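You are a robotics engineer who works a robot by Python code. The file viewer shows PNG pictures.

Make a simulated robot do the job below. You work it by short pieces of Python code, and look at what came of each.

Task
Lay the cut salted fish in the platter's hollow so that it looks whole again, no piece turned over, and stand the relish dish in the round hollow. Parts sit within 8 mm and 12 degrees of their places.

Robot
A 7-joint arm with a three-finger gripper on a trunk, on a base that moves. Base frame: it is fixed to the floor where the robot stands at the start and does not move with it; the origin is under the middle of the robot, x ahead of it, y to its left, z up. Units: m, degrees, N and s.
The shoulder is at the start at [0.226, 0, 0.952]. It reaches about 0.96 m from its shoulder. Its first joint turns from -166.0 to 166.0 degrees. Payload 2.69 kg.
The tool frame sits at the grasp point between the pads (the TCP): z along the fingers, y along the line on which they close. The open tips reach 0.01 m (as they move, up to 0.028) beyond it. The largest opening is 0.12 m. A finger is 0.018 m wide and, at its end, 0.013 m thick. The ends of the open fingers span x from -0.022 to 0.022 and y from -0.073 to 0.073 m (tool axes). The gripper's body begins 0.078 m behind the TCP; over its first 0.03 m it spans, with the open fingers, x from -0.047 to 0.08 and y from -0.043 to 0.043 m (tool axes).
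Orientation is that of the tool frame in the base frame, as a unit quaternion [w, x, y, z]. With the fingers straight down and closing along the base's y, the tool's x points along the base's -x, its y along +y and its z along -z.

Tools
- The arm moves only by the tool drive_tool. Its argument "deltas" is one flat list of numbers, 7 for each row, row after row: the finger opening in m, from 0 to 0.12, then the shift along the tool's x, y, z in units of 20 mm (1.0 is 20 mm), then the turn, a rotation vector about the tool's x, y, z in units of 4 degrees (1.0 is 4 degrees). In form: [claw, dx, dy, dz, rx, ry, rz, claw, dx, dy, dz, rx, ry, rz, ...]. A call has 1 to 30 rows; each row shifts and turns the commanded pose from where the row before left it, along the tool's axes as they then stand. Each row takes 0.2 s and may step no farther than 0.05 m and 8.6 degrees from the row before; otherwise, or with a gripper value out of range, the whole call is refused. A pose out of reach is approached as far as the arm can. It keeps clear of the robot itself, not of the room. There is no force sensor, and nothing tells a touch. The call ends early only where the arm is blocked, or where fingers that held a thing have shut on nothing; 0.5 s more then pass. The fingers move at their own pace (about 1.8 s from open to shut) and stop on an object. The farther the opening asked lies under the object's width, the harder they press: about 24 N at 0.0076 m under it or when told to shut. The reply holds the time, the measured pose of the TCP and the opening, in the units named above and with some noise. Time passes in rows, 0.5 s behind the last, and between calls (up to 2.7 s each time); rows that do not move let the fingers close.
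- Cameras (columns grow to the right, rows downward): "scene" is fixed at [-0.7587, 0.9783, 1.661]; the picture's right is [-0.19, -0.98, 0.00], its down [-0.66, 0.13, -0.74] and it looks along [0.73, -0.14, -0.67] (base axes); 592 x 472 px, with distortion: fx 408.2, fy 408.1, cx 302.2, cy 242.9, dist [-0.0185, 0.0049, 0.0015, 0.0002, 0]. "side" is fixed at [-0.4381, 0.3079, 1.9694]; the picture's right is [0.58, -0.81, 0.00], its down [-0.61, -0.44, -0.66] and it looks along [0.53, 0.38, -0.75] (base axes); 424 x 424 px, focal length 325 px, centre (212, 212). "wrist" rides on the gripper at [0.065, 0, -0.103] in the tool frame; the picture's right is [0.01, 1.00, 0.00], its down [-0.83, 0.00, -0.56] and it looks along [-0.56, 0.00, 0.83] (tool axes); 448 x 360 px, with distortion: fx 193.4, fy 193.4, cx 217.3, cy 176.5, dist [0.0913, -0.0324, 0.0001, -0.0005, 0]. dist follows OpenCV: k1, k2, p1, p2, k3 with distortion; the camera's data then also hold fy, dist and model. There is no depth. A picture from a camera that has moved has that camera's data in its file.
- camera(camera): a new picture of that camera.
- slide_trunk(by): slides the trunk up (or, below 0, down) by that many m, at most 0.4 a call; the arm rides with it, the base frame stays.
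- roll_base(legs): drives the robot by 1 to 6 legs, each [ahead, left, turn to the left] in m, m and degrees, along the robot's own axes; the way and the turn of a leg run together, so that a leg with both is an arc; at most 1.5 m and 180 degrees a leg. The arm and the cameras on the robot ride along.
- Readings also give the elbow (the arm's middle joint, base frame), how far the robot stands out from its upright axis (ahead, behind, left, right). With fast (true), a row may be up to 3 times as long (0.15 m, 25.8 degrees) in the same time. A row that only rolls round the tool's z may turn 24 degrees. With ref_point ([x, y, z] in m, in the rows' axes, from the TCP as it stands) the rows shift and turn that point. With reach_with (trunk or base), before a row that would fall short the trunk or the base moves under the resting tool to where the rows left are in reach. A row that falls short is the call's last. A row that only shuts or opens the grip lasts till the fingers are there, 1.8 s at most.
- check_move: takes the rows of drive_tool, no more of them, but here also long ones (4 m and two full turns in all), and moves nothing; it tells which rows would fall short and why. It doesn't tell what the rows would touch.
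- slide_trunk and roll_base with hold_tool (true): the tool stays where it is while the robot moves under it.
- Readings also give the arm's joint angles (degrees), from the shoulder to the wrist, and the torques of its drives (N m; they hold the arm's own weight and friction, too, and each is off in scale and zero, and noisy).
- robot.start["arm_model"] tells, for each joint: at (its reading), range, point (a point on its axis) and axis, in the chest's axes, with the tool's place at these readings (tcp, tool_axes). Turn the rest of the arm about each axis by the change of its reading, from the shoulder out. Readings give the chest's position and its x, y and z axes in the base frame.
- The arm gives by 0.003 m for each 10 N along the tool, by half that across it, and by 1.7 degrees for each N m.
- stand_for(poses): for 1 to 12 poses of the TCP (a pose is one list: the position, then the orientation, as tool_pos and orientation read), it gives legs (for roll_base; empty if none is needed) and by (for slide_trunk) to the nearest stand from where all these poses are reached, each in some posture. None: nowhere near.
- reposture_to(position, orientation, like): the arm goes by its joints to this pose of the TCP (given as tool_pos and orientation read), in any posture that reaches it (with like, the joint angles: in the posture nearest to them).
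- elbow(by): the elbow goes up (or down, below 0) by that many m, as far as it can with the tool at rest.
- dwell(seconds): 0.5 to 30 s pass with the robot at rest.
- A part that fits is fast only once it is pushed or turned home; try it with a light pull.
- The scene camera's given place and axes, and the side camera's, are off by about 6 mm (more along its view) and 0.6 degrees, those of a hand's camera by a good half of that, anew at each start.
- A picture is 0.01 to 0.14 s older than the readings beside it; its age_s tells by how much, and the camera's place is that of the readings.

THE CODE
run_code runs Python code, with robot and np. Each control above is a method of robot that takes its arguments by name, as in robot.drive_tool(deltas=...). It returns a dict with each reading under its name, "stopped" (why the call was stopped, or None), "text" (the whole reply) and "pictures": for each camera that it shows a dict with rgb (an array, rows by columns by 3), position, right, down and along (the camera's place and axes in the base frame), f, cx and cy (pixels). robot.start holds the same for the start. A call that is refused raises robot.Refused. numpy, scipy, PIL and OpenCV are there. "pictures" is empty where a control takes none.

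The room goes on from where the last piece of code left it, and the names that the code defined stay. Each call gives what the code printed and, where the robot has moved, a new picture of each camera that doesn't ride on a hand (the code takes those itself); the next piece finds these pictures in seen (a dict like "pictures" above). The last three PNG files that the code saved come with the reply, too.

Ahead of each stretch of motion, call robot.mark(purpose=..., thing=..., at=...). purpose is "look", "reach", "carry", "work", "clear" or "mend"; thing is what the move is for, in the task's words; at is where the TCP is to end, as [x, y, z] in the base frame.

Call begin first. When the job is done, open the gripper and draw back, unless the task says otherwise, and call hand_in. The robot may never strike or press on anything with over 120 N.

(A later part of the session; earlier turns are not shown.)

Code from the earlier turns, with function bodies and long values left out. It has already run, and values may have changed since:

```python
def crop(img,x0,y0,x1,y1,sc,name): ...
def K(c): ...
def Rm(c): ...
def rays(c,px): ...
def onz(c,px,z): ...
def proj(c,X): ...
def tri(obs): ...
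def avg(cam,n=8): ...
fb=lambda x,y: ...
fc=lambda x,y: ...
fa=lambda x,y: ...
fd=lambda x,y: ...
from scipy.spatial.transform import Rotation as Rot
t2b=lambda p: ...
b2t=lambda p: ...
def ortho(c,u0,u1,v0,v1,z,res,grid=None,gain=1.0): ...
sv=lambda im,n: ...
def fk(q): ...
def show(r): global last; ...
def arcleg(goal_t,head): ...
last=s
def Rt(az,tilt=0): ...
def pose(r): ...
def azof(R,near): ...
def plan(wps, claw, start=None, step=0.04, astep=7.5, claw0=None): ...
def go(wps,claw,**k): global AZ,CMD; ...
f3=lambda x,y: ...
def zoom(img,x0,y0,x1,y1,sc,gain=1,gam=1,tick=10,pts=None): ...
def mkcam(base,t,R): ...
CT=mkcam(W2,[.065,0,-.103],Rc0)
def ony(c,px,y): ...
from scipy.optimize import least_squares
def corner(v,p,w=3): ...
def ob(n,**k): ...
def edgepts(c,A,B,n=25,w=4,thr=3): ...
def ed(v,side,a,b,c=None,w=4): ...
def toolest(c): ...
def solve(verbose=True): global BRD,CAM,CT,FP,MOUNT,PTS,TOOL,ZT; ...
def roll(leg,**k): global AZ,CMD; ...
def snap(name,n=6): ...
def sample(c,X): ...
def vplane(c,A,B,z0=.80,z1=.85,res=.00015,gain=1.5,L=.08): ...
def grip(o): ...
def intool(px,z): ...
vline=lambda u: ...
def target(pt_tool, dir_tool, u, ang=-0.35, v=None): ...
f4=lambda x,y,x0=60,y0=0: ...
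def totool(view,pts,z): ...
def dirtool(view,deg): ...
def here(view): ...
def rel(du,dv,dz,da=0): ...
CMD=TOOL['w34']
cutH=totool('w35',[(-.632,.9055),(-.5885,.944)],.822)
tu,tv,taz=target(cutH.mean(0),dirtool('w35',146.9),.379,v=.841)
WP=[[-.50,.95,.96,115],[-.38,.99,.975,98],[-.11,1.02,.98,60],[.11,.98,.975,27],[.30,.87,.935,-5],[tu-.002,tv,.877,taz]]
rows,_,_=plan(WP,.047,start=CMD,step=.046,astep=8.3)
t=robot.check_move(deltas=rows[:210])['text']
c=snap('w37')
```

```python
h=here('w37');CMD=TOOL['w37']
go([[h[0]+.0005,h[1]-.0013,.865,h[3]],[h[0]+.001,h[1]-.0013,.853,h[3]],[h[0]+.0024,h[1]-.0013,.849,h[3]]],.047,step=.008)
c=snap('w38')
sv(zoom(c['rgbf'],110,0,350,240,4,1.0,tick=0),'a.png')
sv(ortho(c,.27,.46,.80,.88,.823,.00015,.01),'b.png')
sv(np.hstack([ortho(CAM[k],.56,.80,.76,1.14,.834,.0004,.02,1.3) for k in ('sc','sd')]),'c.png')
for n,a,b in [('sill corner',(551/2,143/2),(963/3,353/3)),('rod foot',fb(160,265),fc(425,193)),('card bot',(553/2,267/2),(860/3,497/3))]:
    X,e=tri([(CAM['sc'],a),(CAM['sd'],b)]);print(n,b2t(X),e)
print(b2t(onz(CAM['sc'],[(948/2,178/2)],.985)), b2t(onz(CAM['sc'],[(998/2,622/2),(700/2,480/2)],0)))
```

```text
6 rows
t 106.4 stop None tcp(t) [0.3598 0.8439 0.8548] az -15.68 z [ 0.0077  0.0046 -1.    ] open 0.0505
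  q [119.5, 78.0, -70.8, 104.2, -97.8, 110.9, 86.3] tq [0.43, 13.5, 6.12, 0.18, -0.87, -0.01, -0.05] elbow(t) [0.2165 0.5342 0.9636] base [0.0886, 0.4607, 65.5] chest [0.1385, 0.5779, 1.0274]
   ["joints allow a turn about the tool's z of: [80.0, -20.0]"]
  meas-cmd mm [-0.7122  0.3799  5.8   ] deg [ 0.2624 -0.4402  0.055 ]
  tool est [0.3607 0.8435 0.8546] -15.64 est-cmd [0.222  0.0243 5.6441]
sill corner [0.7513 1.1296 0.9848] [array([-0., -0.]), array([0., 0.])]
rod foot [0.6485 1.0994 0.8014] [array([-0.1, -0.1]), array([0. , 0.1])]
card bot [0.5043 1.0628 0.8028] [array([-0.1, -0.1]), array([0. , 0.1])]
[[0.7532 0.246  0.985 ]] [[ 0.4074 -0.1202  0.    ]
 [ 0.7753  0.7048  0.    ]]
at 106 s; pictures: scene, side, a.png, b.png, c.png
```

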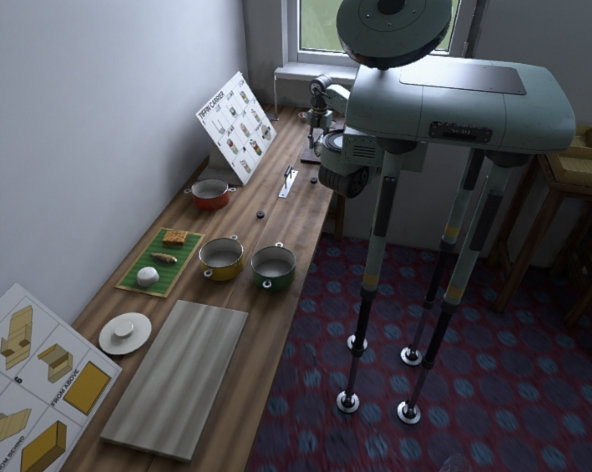

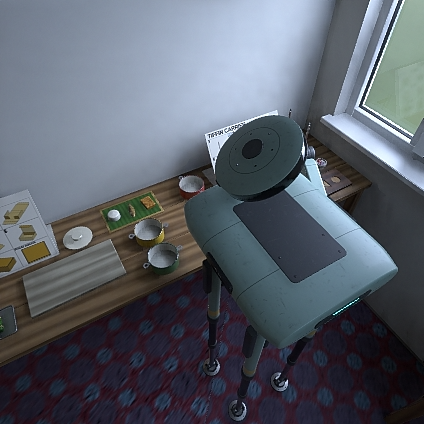

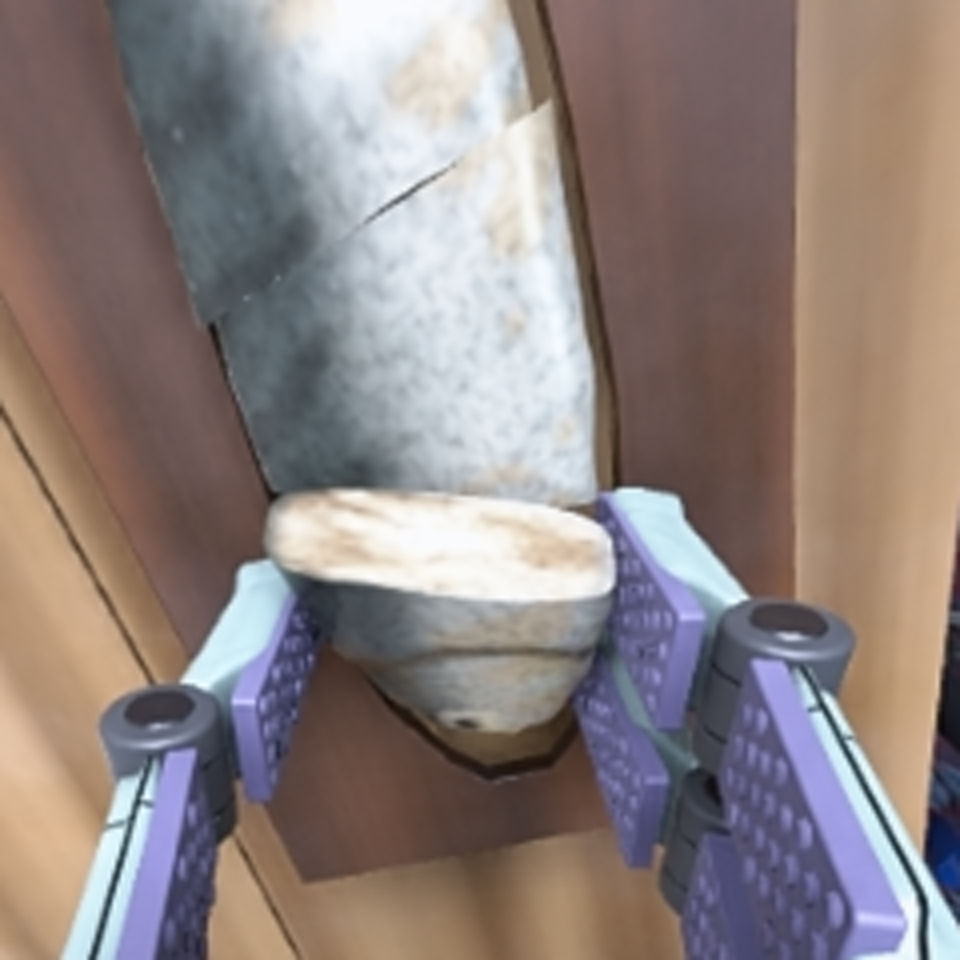

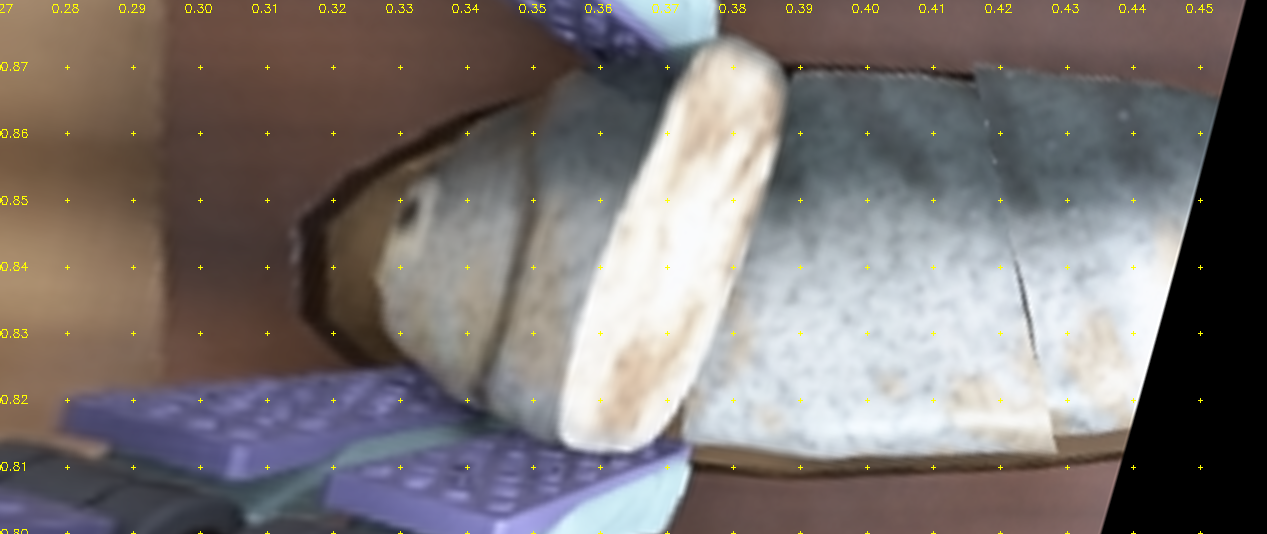

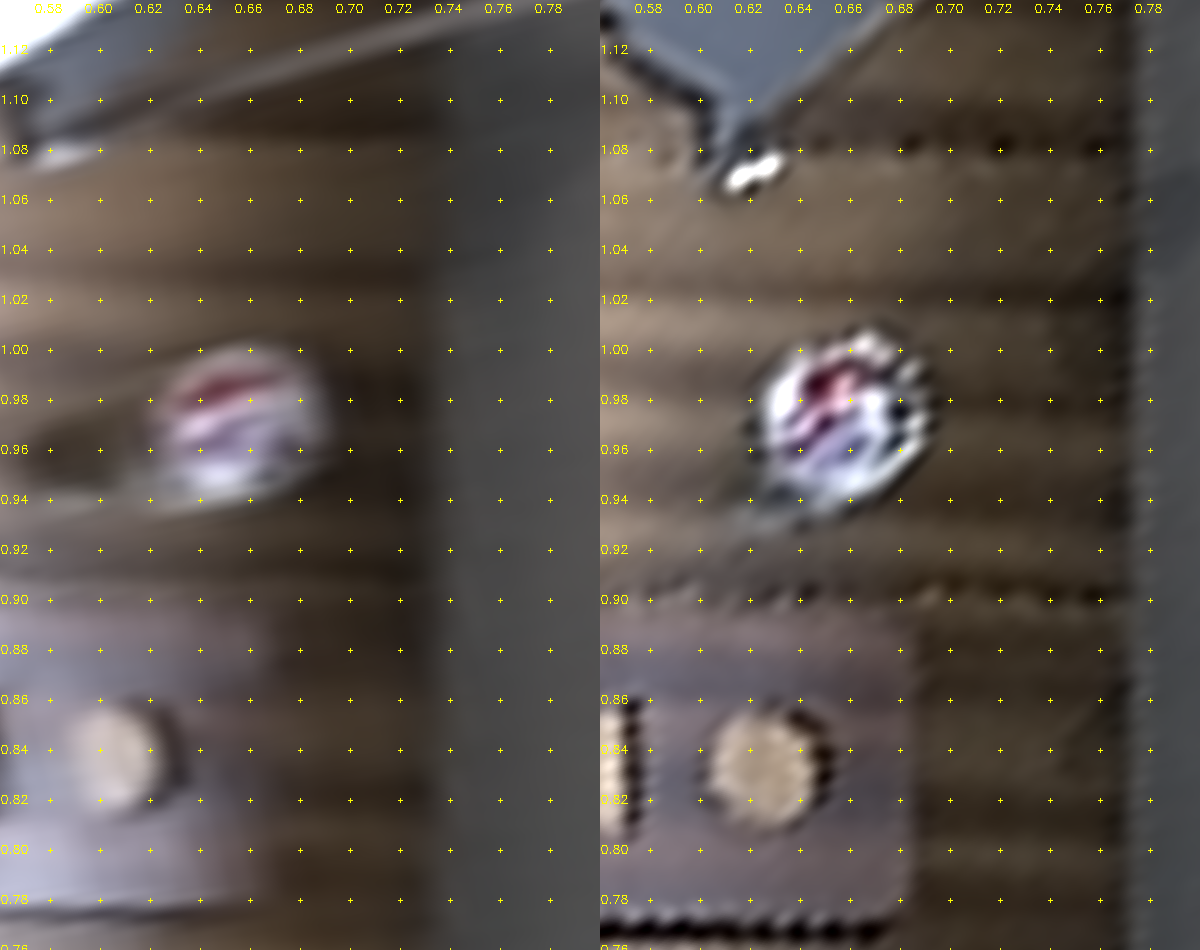

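```python
g37=lambda x,y:f4(x-640,y,150);g38=lambda x,y:f4(x,y,110)
pa=[g37(752,513),g37(1092,520),g37(922,540),g37(922,489),g37(955,744),g37(985,619)]
pb=[g38(266,532),g38(615,560),g38(440,596),g38(440,492),g38(464,722),g38(505,651)]
zs=[.0248,.0248,.0135,.0360,.015,.0135]
PH=np.array([intool([p],z)[0] for p,z in zip(pa,zs)]);print(PH)
piv=np.array([.009,0,.024])
def tf(x,P):return Rot.from_rotvec(x[3:]).apply(P-piv)+piv+x[:3]
o=least_squares(lambda x:np.r_[((proj(CT,tf(x,PH))-pb)/np.array([[.5,1.5],[.5,1.5],[3,.5],[3,.5],[.5,.5],[3,.7]])).ravel(),x[:3]/.004],np.zeros(6),x_scale=.01)
print(o.x[:3],np.degrees(o.x[3:]),o.fun);XH=o.x
key=np.array([[.0176,-.002,.036],[.0176,-.002,.0135],[-.040,.0137,.028],[-.028,.010,.035]])
p,R=TOOL['w38'];print(b2t(p+tf(XH,key)@R.T))
sv(np.vstack([ortho(CAM[k],.27,.46,.80,.88,.832,.00015,.01) for k in ('w33','w38')]),'b.png')
```

```text
[[ 0.0188 -0.0312  0.0248]
 [ 0.0179  0.0273  0.0248]
 [ 0.0187 -0.002   0.0135]
 [ 0.0195 -0.0019  0.036 ]
 [-0.0231  0.0048  0.015 ]
 [ 0.0046  0.0089  0.0135]]
[-0.0021 -0.0005 -0.0023] [-2.3429 24.742   2.021 ] [ 0.1523  0.0419  0.0109 -0.5566 -0.239   0.0583  0.3684 -0.0224 -0.0764 -0.0045 -0.7039  0.1064 -0.518  -0.1196 -0.5837]
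[[0.3805 0.8399 0.8258]
 [0.3716 0.8434 0.8461]
 [0.3227 0.8418 0.8089]
 [0.337  0.841  0.8076]]
at 106 s; pictures: b.png
```

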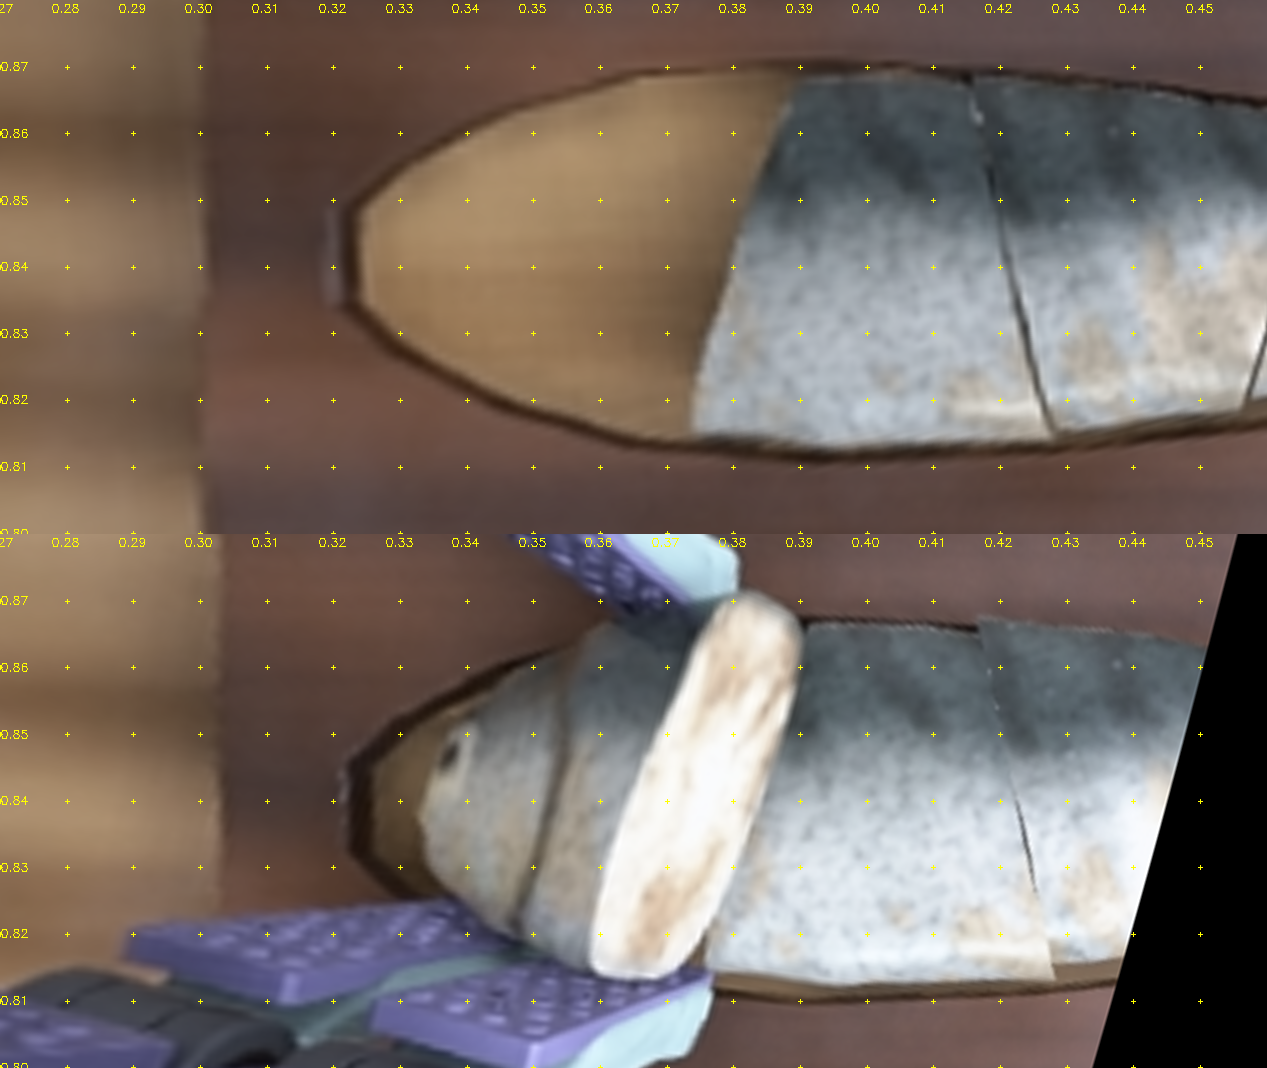

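```python
robot.mark(purpose='mend',thing='head of the salted fish',at=t2b(rel(-.005,0,.0055)[:3]).tolist())
go([rel(-.001,0,.005),rel(-.0052,0,.0055)],.047,step=.008)
c=snap('w39')
sv(zoom(c['rgbf'],110,0,350,240,4,1.0,tick=0),'a.png')
sv(ortho(c,.27,.46,.80,.88,.828,.00015,.01),'b.png')
```

```text
3 rows
t 107.3 stop None tcp(t) [0.3564 0.8445 0.8554] az -15.68 z [ 0.0058  0.0024 -1.    ] open 0.0505
  q [119.6, 78.1, -70.7, 104.9, -97.5, 111.2, 87.1] tq [-0.24, 16.75, 9.16, 1.57, -0.12, 0.29, -0.02] elbow(t) [0.2159 0.5382 0.9627] base [0.0887, 0.4606, 65.4] chest [0.1407, 0.5786, 1.0267]
   ["joints allow a turn about the tool's z of: [80.0, -10.0]"]
  meas-cmd mm [1.114  1.0564 0.9   ] deg [ 0.1397 -0.3344  0.055 ]
  tool est [0.3575 0.8438 0.8557] -15.69 est-cmd [2.1863 0.3263 1.1819]
at 107 s; pictures: scene, side, a.png, b.png
```

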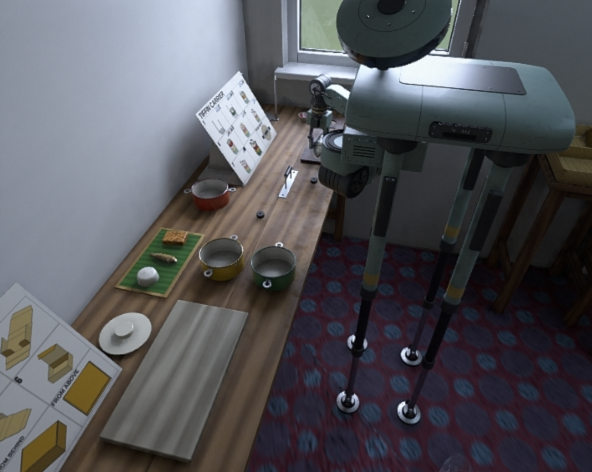

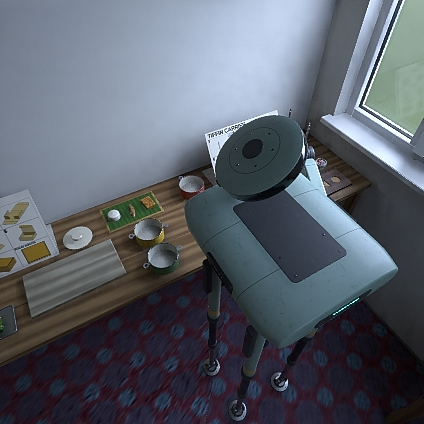

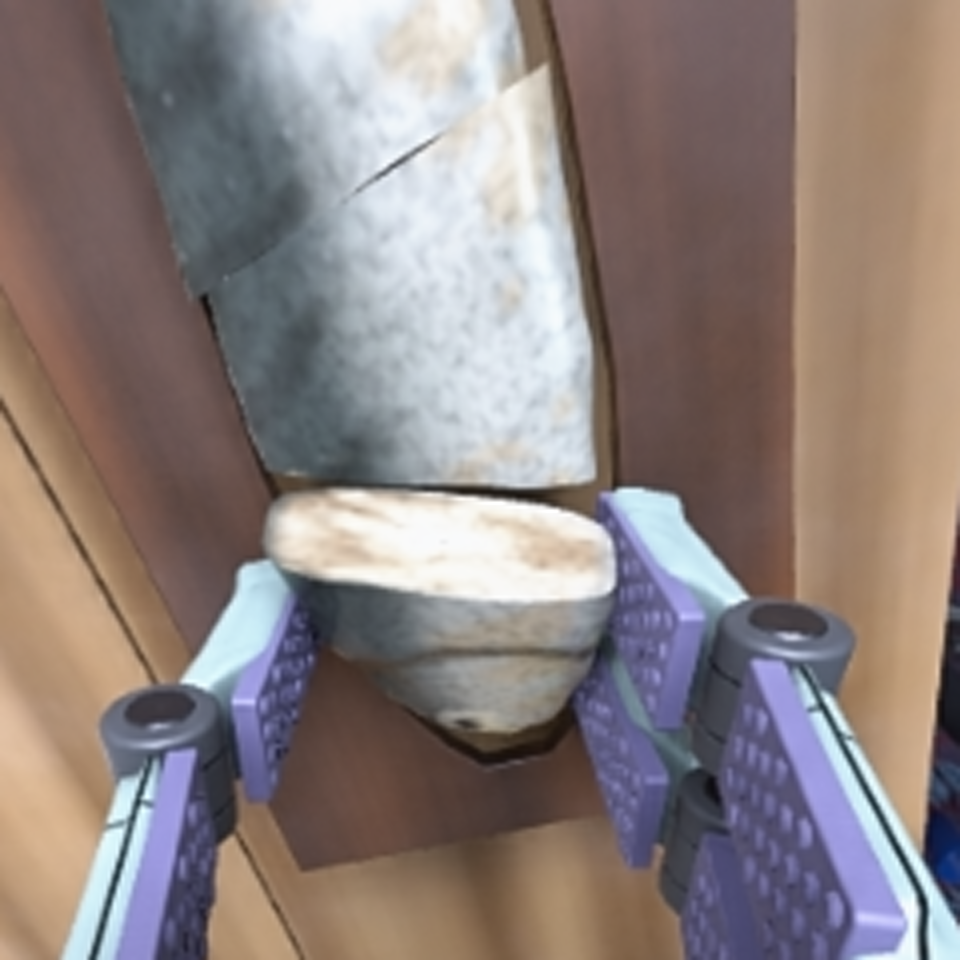

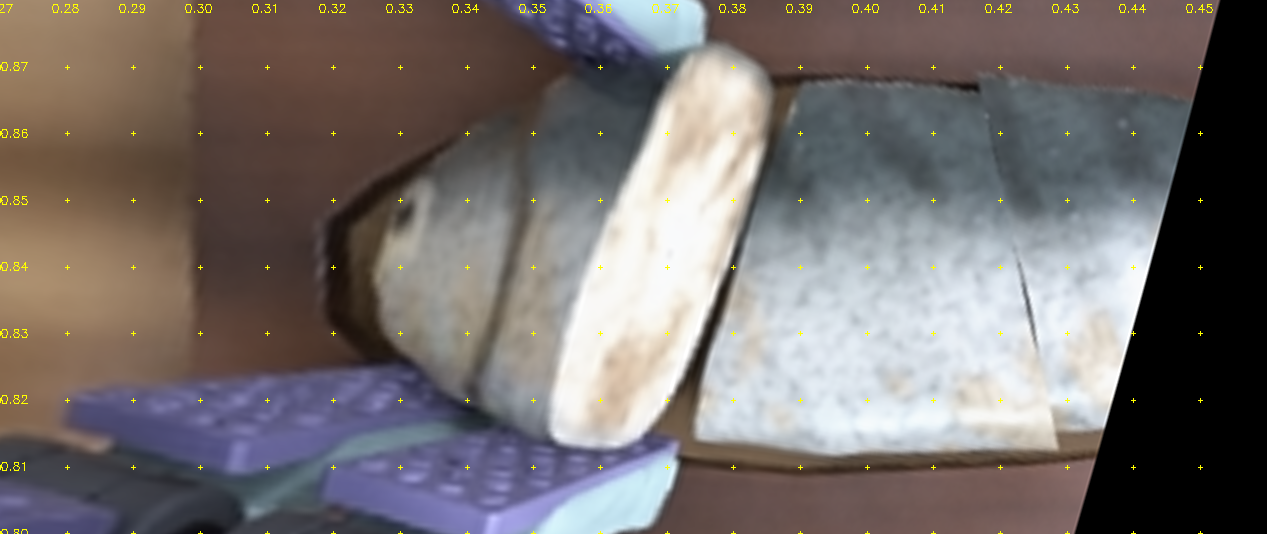

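```python
go([rel(-.002,0,-.001)],.047)
grip(.078)
c=snap('w40')
sv(zoom(c['rgbf'],110,0,350,240,4,1.0,tick=0),'a.png')
sv(ortho(c,.27,.46,.80,.88,.821,.00015,.01),'b.png')
```

```text
1 rows
t 108.0 stop None tcp(t) [0.3557 0.8441 0.8546] az -15.68 z [ 0.0037  0.0043 -1.    ] open 0.0505
  q [119.7, 77.9, -70.8, 105.4, -97.4, 111.2, 87.3] tq [0.47, 15.94, 9.08, 1.69, -0.18, 0.28, -0.02] elbow(t) [0.2167 0.5364 0.9652] base [0.0887, 0.4606, 65.5] chest [0.1407, 0.5786, 1.0268]
   ["joints allow a turn about the tool's z of: [80.0, -10.0]"]
  meas-cmd mm [2.3341 0.5962 1.1   ] deg [ 0.2455 -0.2117  0.055 ]
t 108.7 stop None tcp(t) [0.3555 0.8441 0.8546] az -15.68 z [ 0.0058  0.0024 -1.    ] open 0.078
  q [119.7, 77.9, -70.8, 105.4, -97.4, 111.2, 87.3] tq [-0.12, 16.42, 9.01, 1.61, -0.16, 0.21, -0.03] elbow(t) [0.2167 0.5364 0.9652] base [0.0887, 0.4606, 65.5] chest [0.1407, 0.5786, 1.0268]
  tool est [0.3556 0.8439 0.8543] -15.71 est-cmd [2.2413 0.426  0.8238]
at 109 s; pictures: scene, side, a.png, b.png
```

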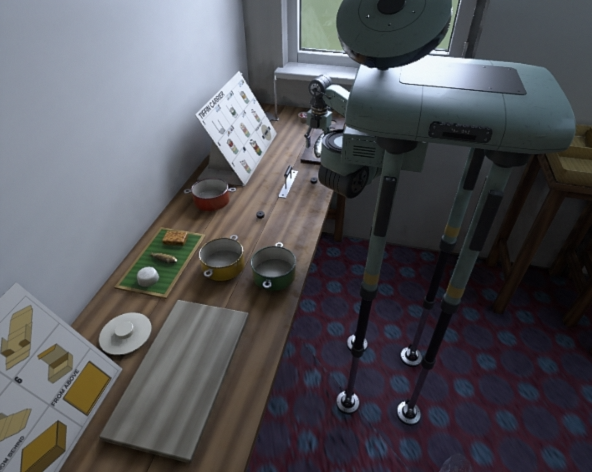

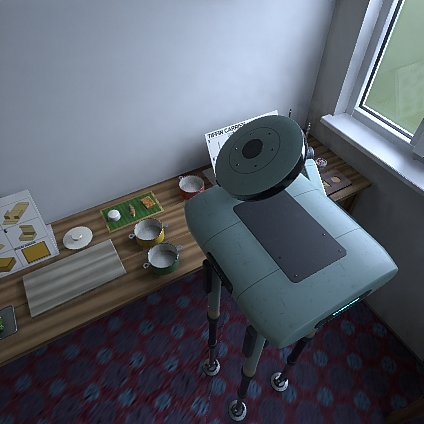

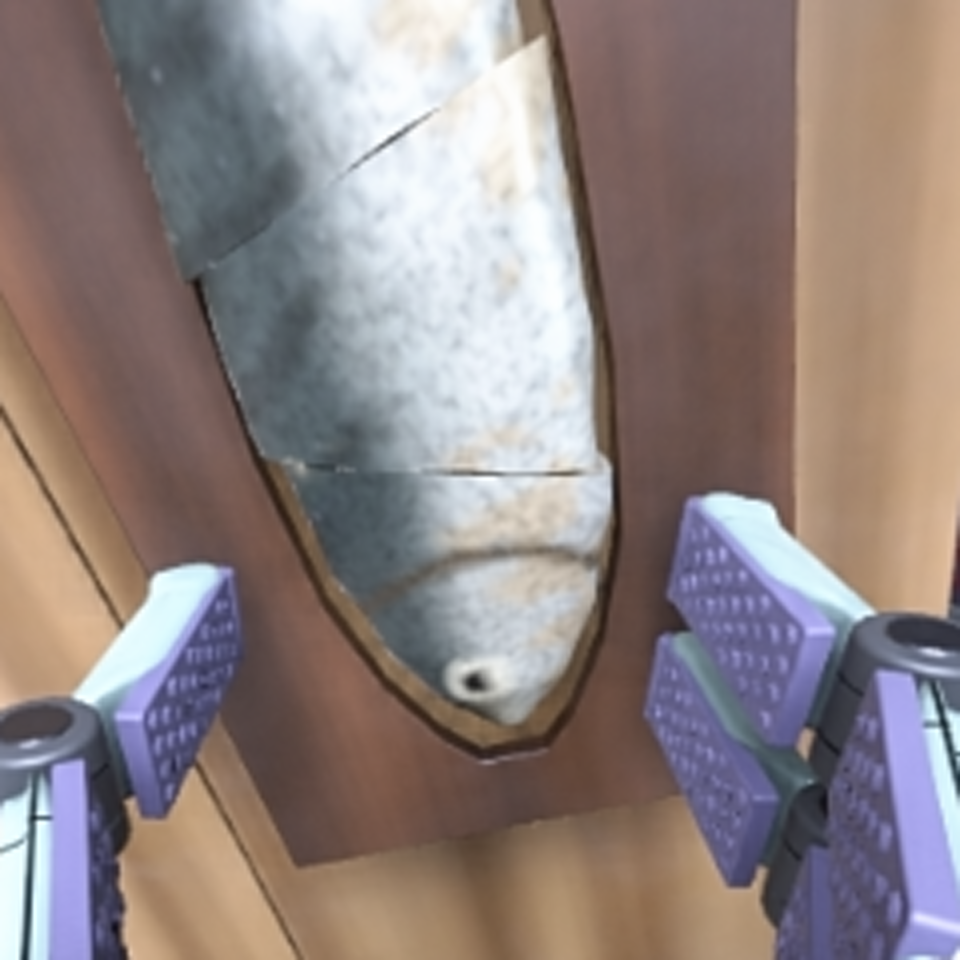

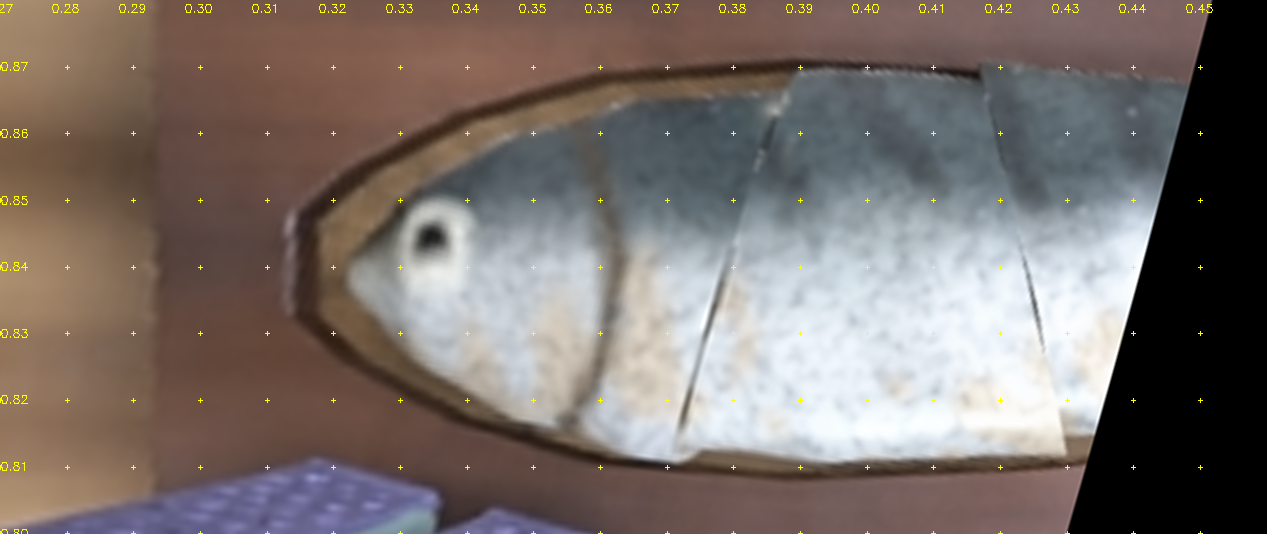

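```python
CMD=TOOL['w40']
robot.mark(purpose='mend',thing='head of the salted fish',at=t2b([.360,.8425,.8478]).tolist())
go([[.3645,.8422,.8478,-15.5]],.066,step=.012)
grip(.048)
c=snap('w41')
sv(zoom(c['rgbf'],110,0,350,240,4,1.0,tick=0),'a.png')
sv(ortho(c,.27,.46,.80,.88,.820,.00015,.01),'b.png')
```

```text
3 rows
t 109.6 stop None tcp(t) [0.3632 0.8423 0.8485] az -15.57 z [-0.004  -0.0003 -1.    ] open 0.0661
  q [119.6, 77.8, -71.4, 103.5, -98.0, 110.7, 85.6] tq [0.21, 16.19, 8.98, 1.91, -0.22, 0.11, -0.06] elbow(t) [0.2122 0.5364 0.9597] base [0.0887, 0.4606, 65.5] chest [0.1407, 0.5785, 1.0268]
   ["joints allow a turn about the tool's z of: [80.0, -10.0]"]
  meas-cmd mm [-1.2659  0.1211  0.7   ] deg [-0.0174  0.2286 -0.0703]
t 110.8 stop None tcp(t) [0.3633 0.8422 0.8486] az -15.57 z [-0.004  -0.0003 -1.    ] open 0.0521
  q [119.6, 77.8, -71.4, 103.5, -98.0, 110.7, 85.7] tq [-0.12, 16.48, 9.09, 1.7, -0.07, 0.2, -0.08] elbow(t) [0.2144 0.5353 0.9629] base [0.0887, 0.4607, 65.5] chest [0.1407, 0.5786, 1.0268]
  tool est [0.3643 0.8415 0.8484] -15.64 est-cmd [-0.2488 -0.6524  0.6159]
at 111 s; pictures: scene, side, a.png, b.png
```

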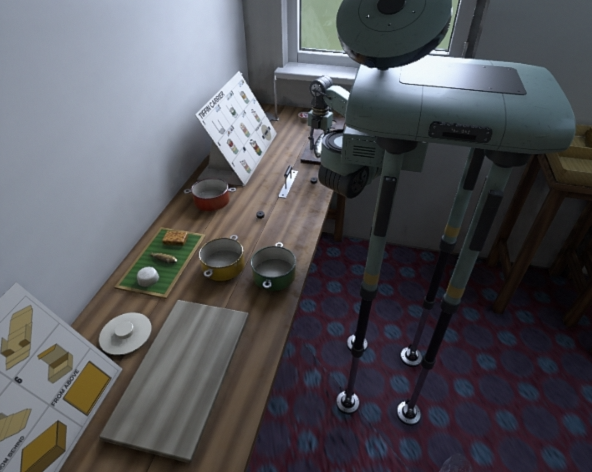

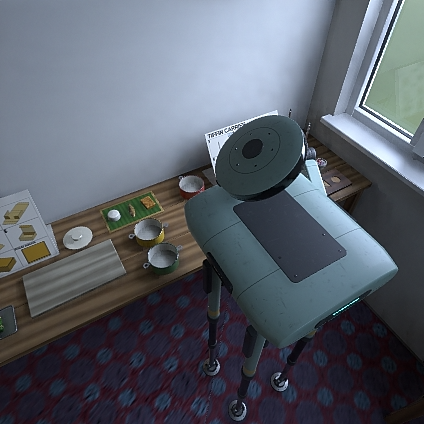

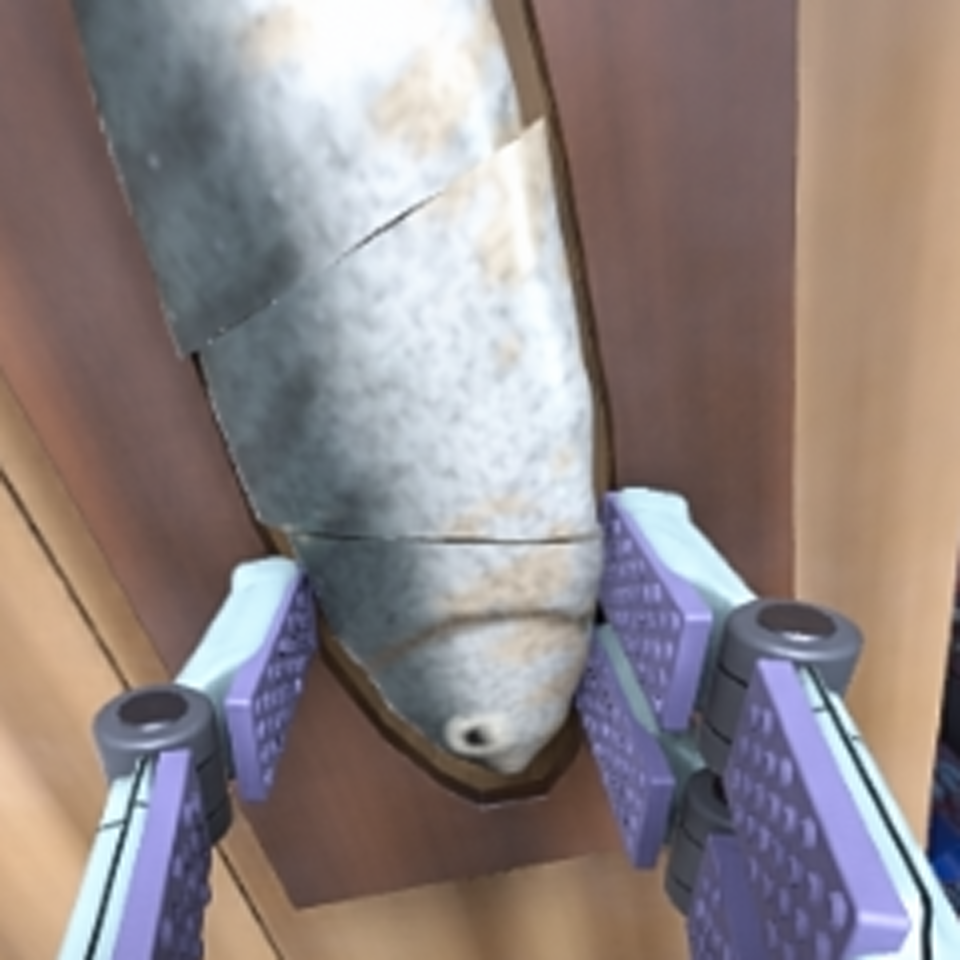

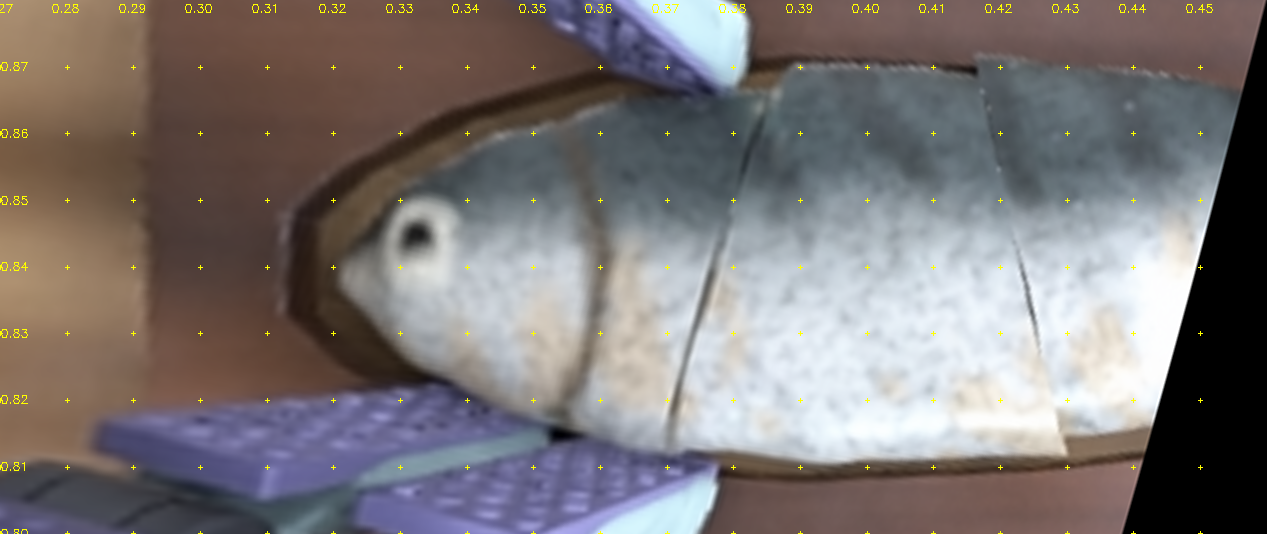

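```python
go([rel(-.0035,.0013,.0003)],.048)
c=snap('w42')
robot.mark(purpose='clear',thing='head of the salted fish',at=t2b([.38,.85,.93]).tolist())
grip(.08)
c=snap('w43')
sv(zoom(c['rgbf'],110,0,350,240,4,1.0,tick=0),'a.png')
sv(np.vstack([ortho(CAM[k],.27,.46,.80,.88,.820,.00015,.01) for k in ('w42','w43')]),'b.png')
```

```text
1 rows
t 111.5 stop None tcp(t) [0.3601 0.8424 0.8485] az -15.57 z [-0.004  -0.0003 -1.    ] open 0.0521
  q [119.6, 77.7, -71.5, 104.0, -97.9, 110.8, 86.1] tq [0.18, 15.96, 9.03, 1.92, -0.1, 0.3, -0.05] elbow(t) [0.2153 0.5376 0.9598] base [0.0887, 0.4607, 65.5] chest [0.1407, 0.5786, 1.0268]
   ["joints allow a turn about the tool's z of: [80.0, -10.0]"]
  meas-cmd mm [-0.8527 -1.1409  0.4   ] deg [-0.0174  0.2286 -0.0703]
  tool est [0.3608 0.8416 0.8483] -15.61 est-cmd [-0.2427 -1.8882  0.2338]
t 112.2 stop None tcp(t) [0.3601 0.8422 0.8485] az -15.57 z [-0.004  -0.0003 -1.    ] open 0.0798
  q [119.6, 77.7, -71.5, 104.0, -97.9, 110.8, 86.1] tq [-0.2, 16.59, 8.97, 1.65, -0.13, 0.23, -0.04] elbow(t) [0.2153 0.5376 0.9598] base [0.0887, 0.4606, 65.5] chest [0.1407, 0.5786, 1.0268]
  tool est [0.3607 0.8415 0.8483] -15.61 est-cmd [-0.2938 -2.015   0.2351]
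at 112 s; pictures: scene, side, a.png, b.png
```

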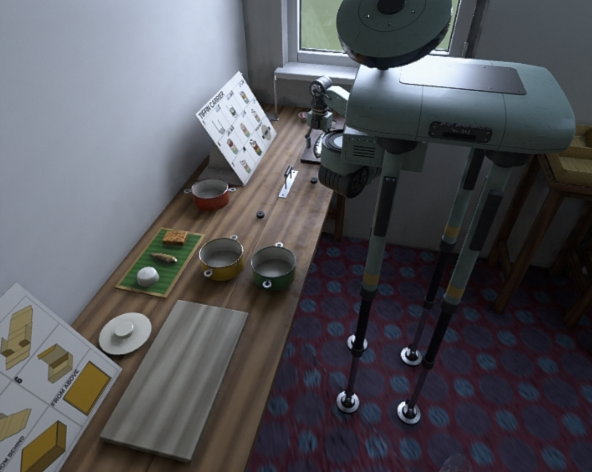

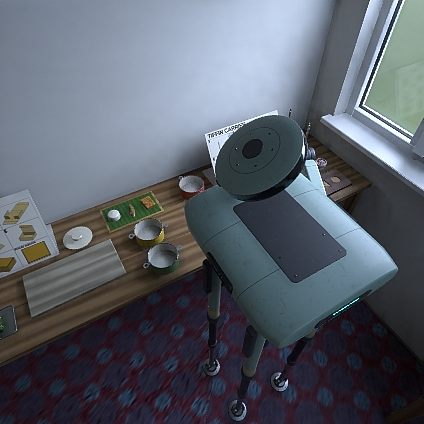

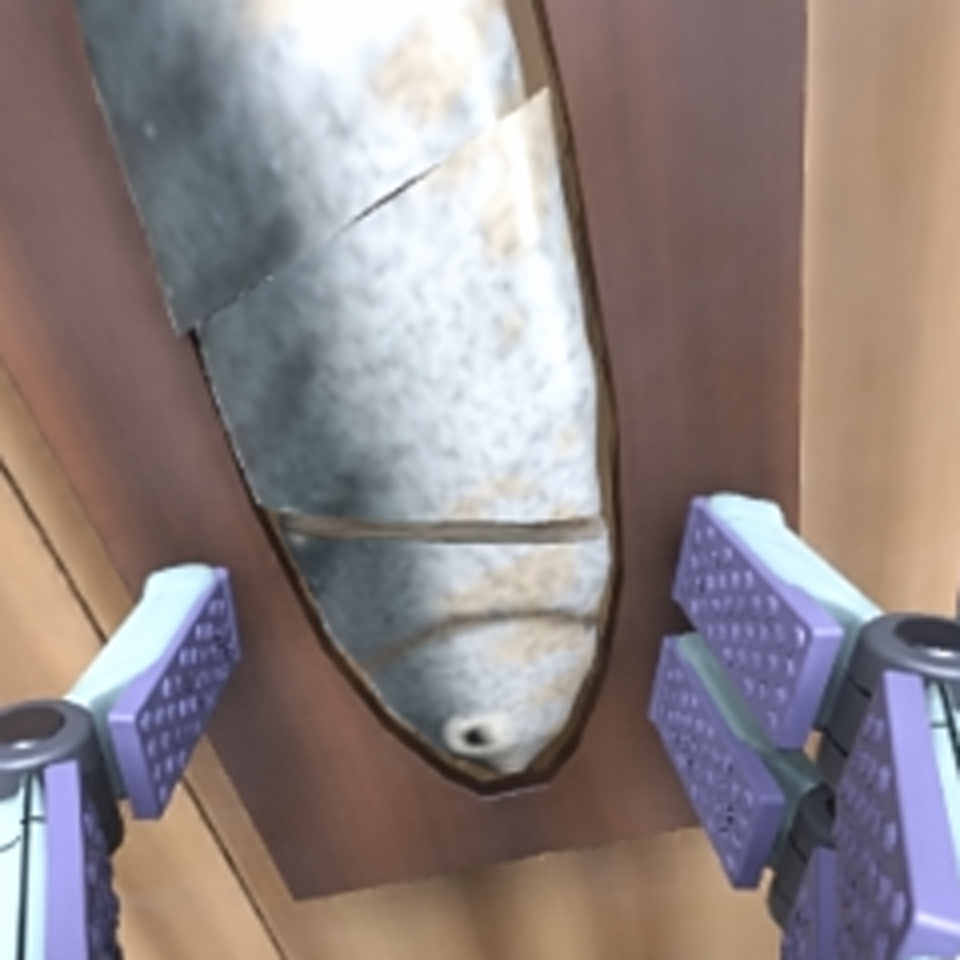

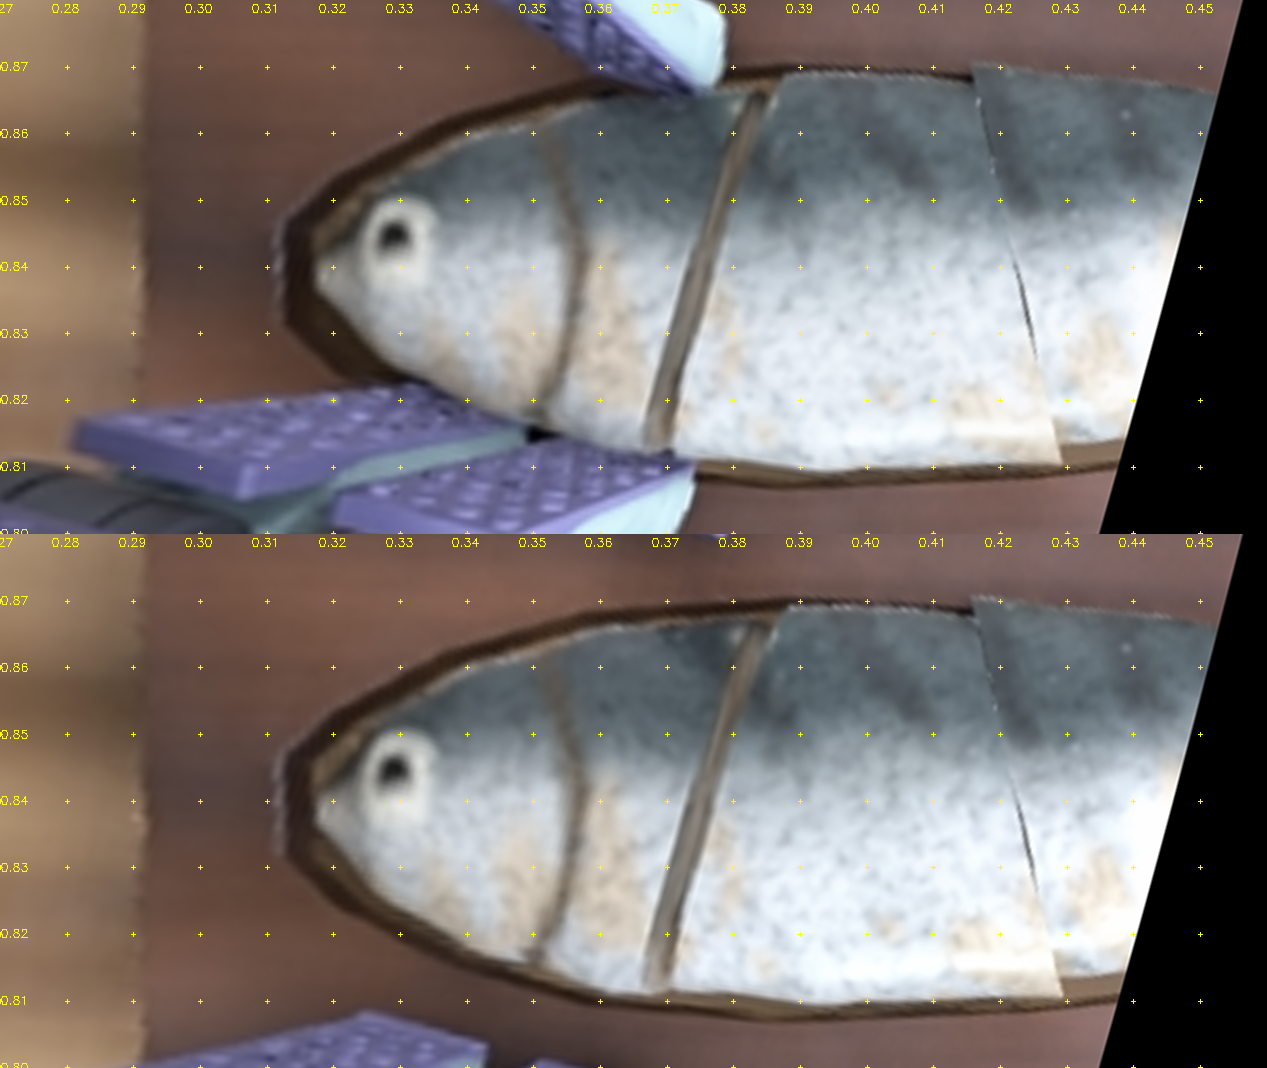

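```python
go([rel(0,0,.03),[.375,.848,.93,-22]],.09,step=.035)
c=snap('w44')
robot.mark(purpose='reach',thing='relish dish',at=t2b([.655,.971,.845]).tolist())
roll([0,-.17,0])
c=snap('w45')
sv(zoom(c['rgbf'],0,0,448,300,3,1.0,tick=0),'a.png')
sv(np.vstack([ortho(CAM[k],.29,.67,.785,.895,.820,.0003,.01) for k in ('w44','w45')]),'b.png')
```

```text
5 rows
t 113.7 stop None tcp(t) [0.3737 0.8474 0.9296] az -22.21 z [-0.002 -0.    -1.   ] open 0.0896
  q [118.8, 93.5, -72.8, 97.5, -84.0, 106.7, 91.7] tq [0.27, 16.49, 9.66, -0.08, -0.23, 0.13, -0.06] elbow(t) [0.2224 0.5356 1.0567] base [0.0886, 0.4606, 65.5] chest [0.1406, 0.5785, 1.0268]
   ["joints allow a turn about the tool's z of: [80.0, -260.0]"]
  meas-cmd mm [-1.3492 -0.5589 -0.4   ] deg [-0.0022  0.1146 -0.2122]
  tool est [0.3742 0.8472 0.9292] -22.13 est-cmd [-0.7656 -0.8087 -0.7897]
t 116.4 stop None tcp(t) [0.5385 0.8497 0.93  ] az -21.85 z [-0.002 -0.002 -1.   ] open 0.0896
  q [117.1, 88.4, -68.4, 97.5, -88.6, 111.8, 92.0] tq [-0.47, 17.46, 8.79, 0.25, -0.24, 0.21, -0.08] elbow(t) [0.3933 0.549  1.0323] base [0.2371, 0.3976, 65.5] chest [0.2916, 0.5096, 1.029]
[]
  tool est [0.5394 0.8497 0.9305] -21.81 est-cmd [ 0.9206 -0.0414  0.4984]
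at 116 s; pictures: scene, side, a.png, b.png
```

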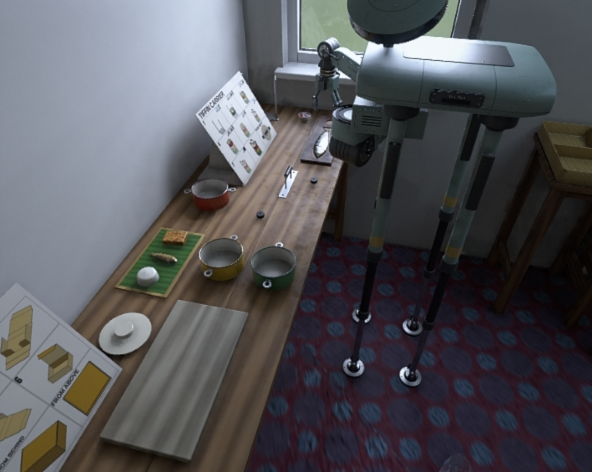

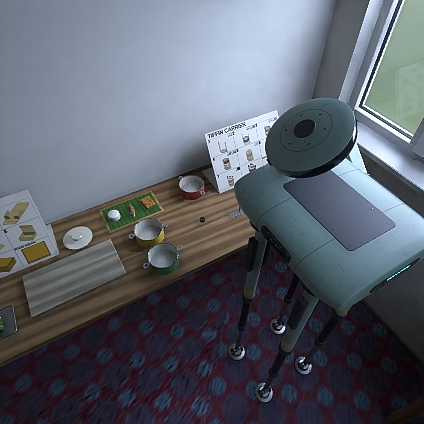

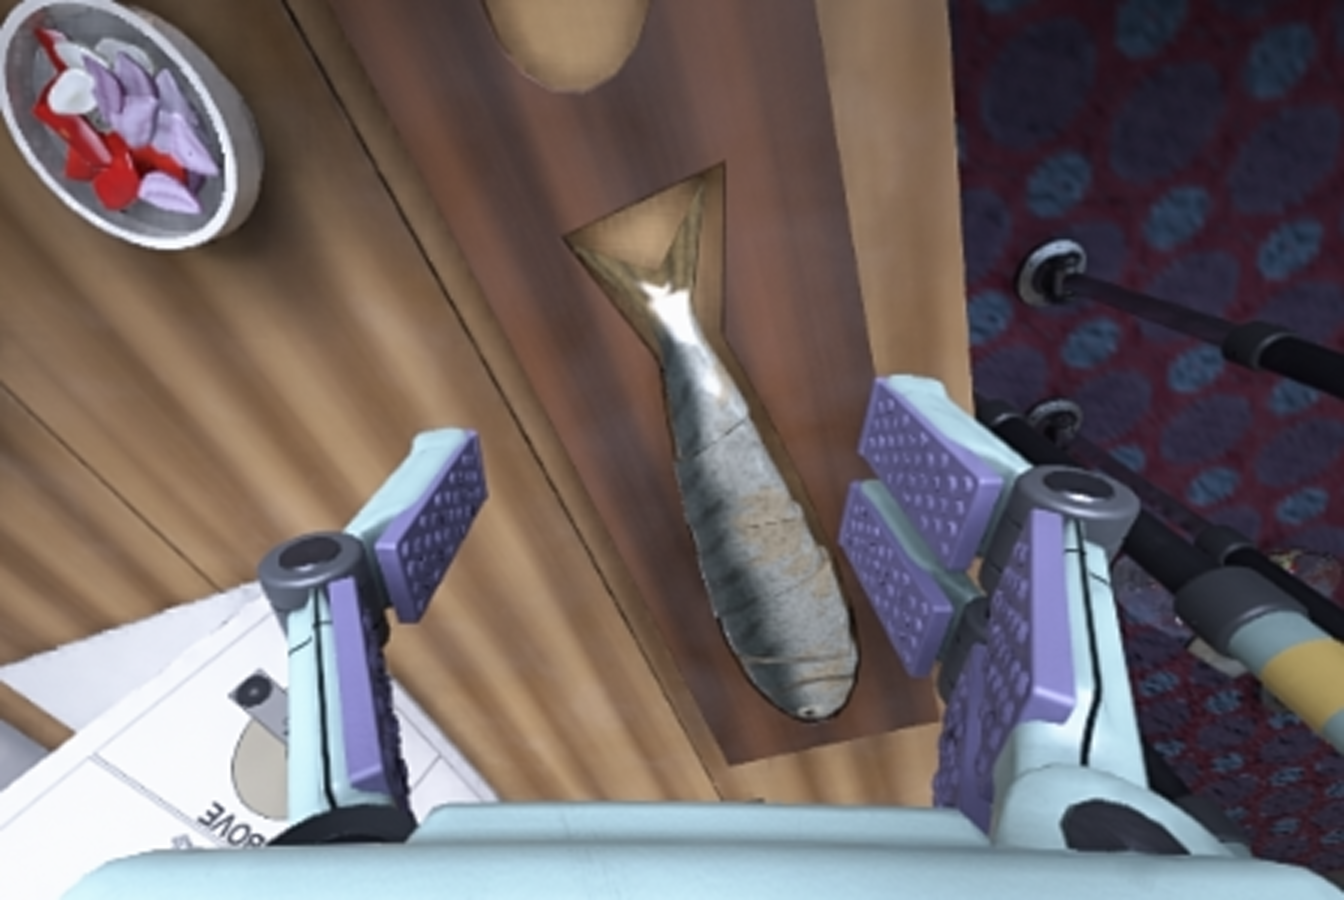

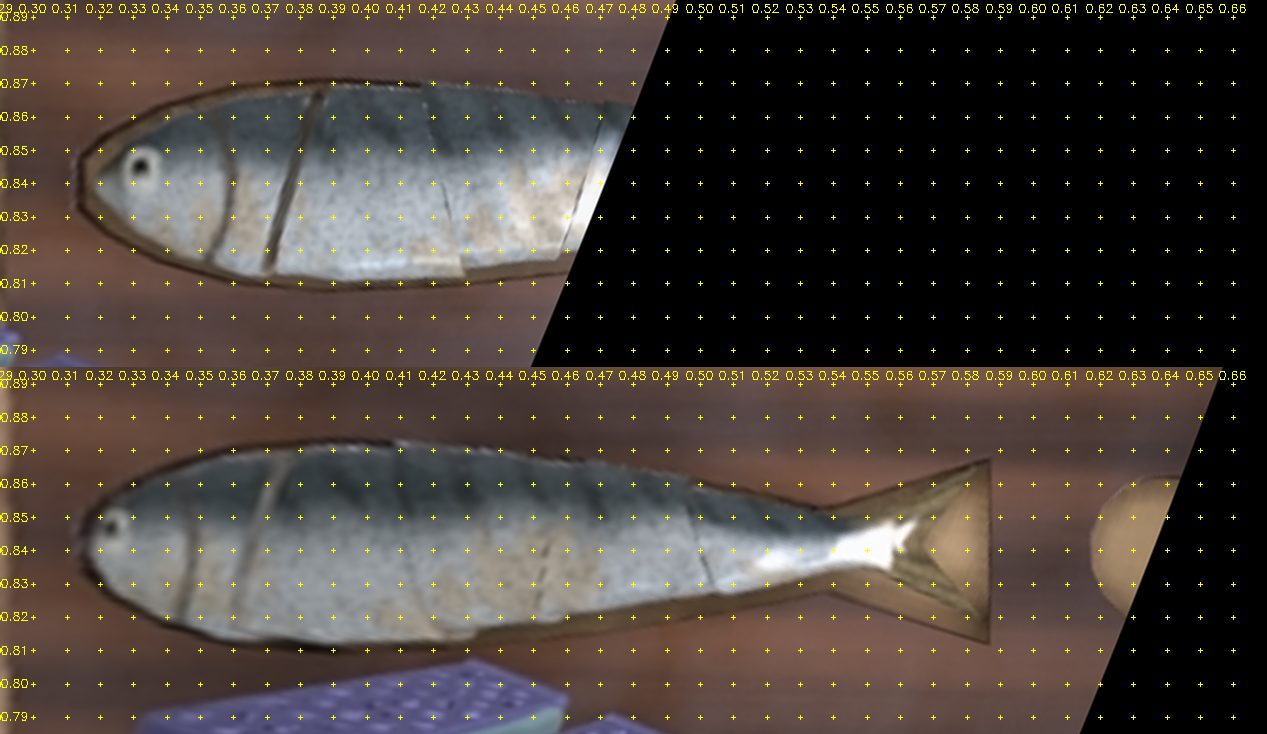

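```python
CMD=TOOL['w45']
WP=[[.61,.925,.925,-45],[.654,.971,.897,-58]]
rows,_,_=plan(WP,.0896,start=CMD,step=.035);t=robot.check_move(deltas=rows)['text'];print(t)
rows2,_,_=plan(WP+[[.655,.971,.84,-58],[.655,.971,.88,-58],[.641,.84,.88,-58],[.641,.84,.85,-58]],.0896,start=CMD,step=.045);t2=robot.check_move(deltas=rows2)['text'];print(t2)
assert 'every row' in t and 'every row' in t2
go(WP,.0896,step=.035)
c=snap('w46')
sv(zoom(c['rgbf'],0,0,448,300,3,1.0,tick=0),'a.png')
sv(np.hstack([ortho(CAM[k],.60,.71,.91,1.03,.832,.00018,.01) for k in ('w45','w46')]),'b.png')
```

```text
every row is in reach
every row is in reach
7 rows
t 118.3 stop None tcp(t) [0.6527 0.9687 0.8963] az -57.85 z [-0.0031 -0.0033 -1.    ] open 0.0896
  q [92.4, 97.5, -85.0, 56.0, -86.5, 98.5, 111.8] tq [0.21, 21.88, 7.86, 0.09, -0.2, 0.13, 0.01] elbow(t) [0.4156 0.7019 1.0779] base [0.2374, 0.3974, 65.5] chest [0.2926, 0.5083, 1.0279]
   ["joints allow a turn about the tool's z of: [60.0, -280.0]"]
  meas-cmd mm [-1.3246 -2.3264 -0.7   ] deg [-0.1861  0.1764  0.1517]
  tool est [0.6536 0.9684 0.8964] -57.8 est-cmd [-0.4215 -2.5975 -0.6181]
at 118 s; pictures: scene, side, a.png, b.png
```

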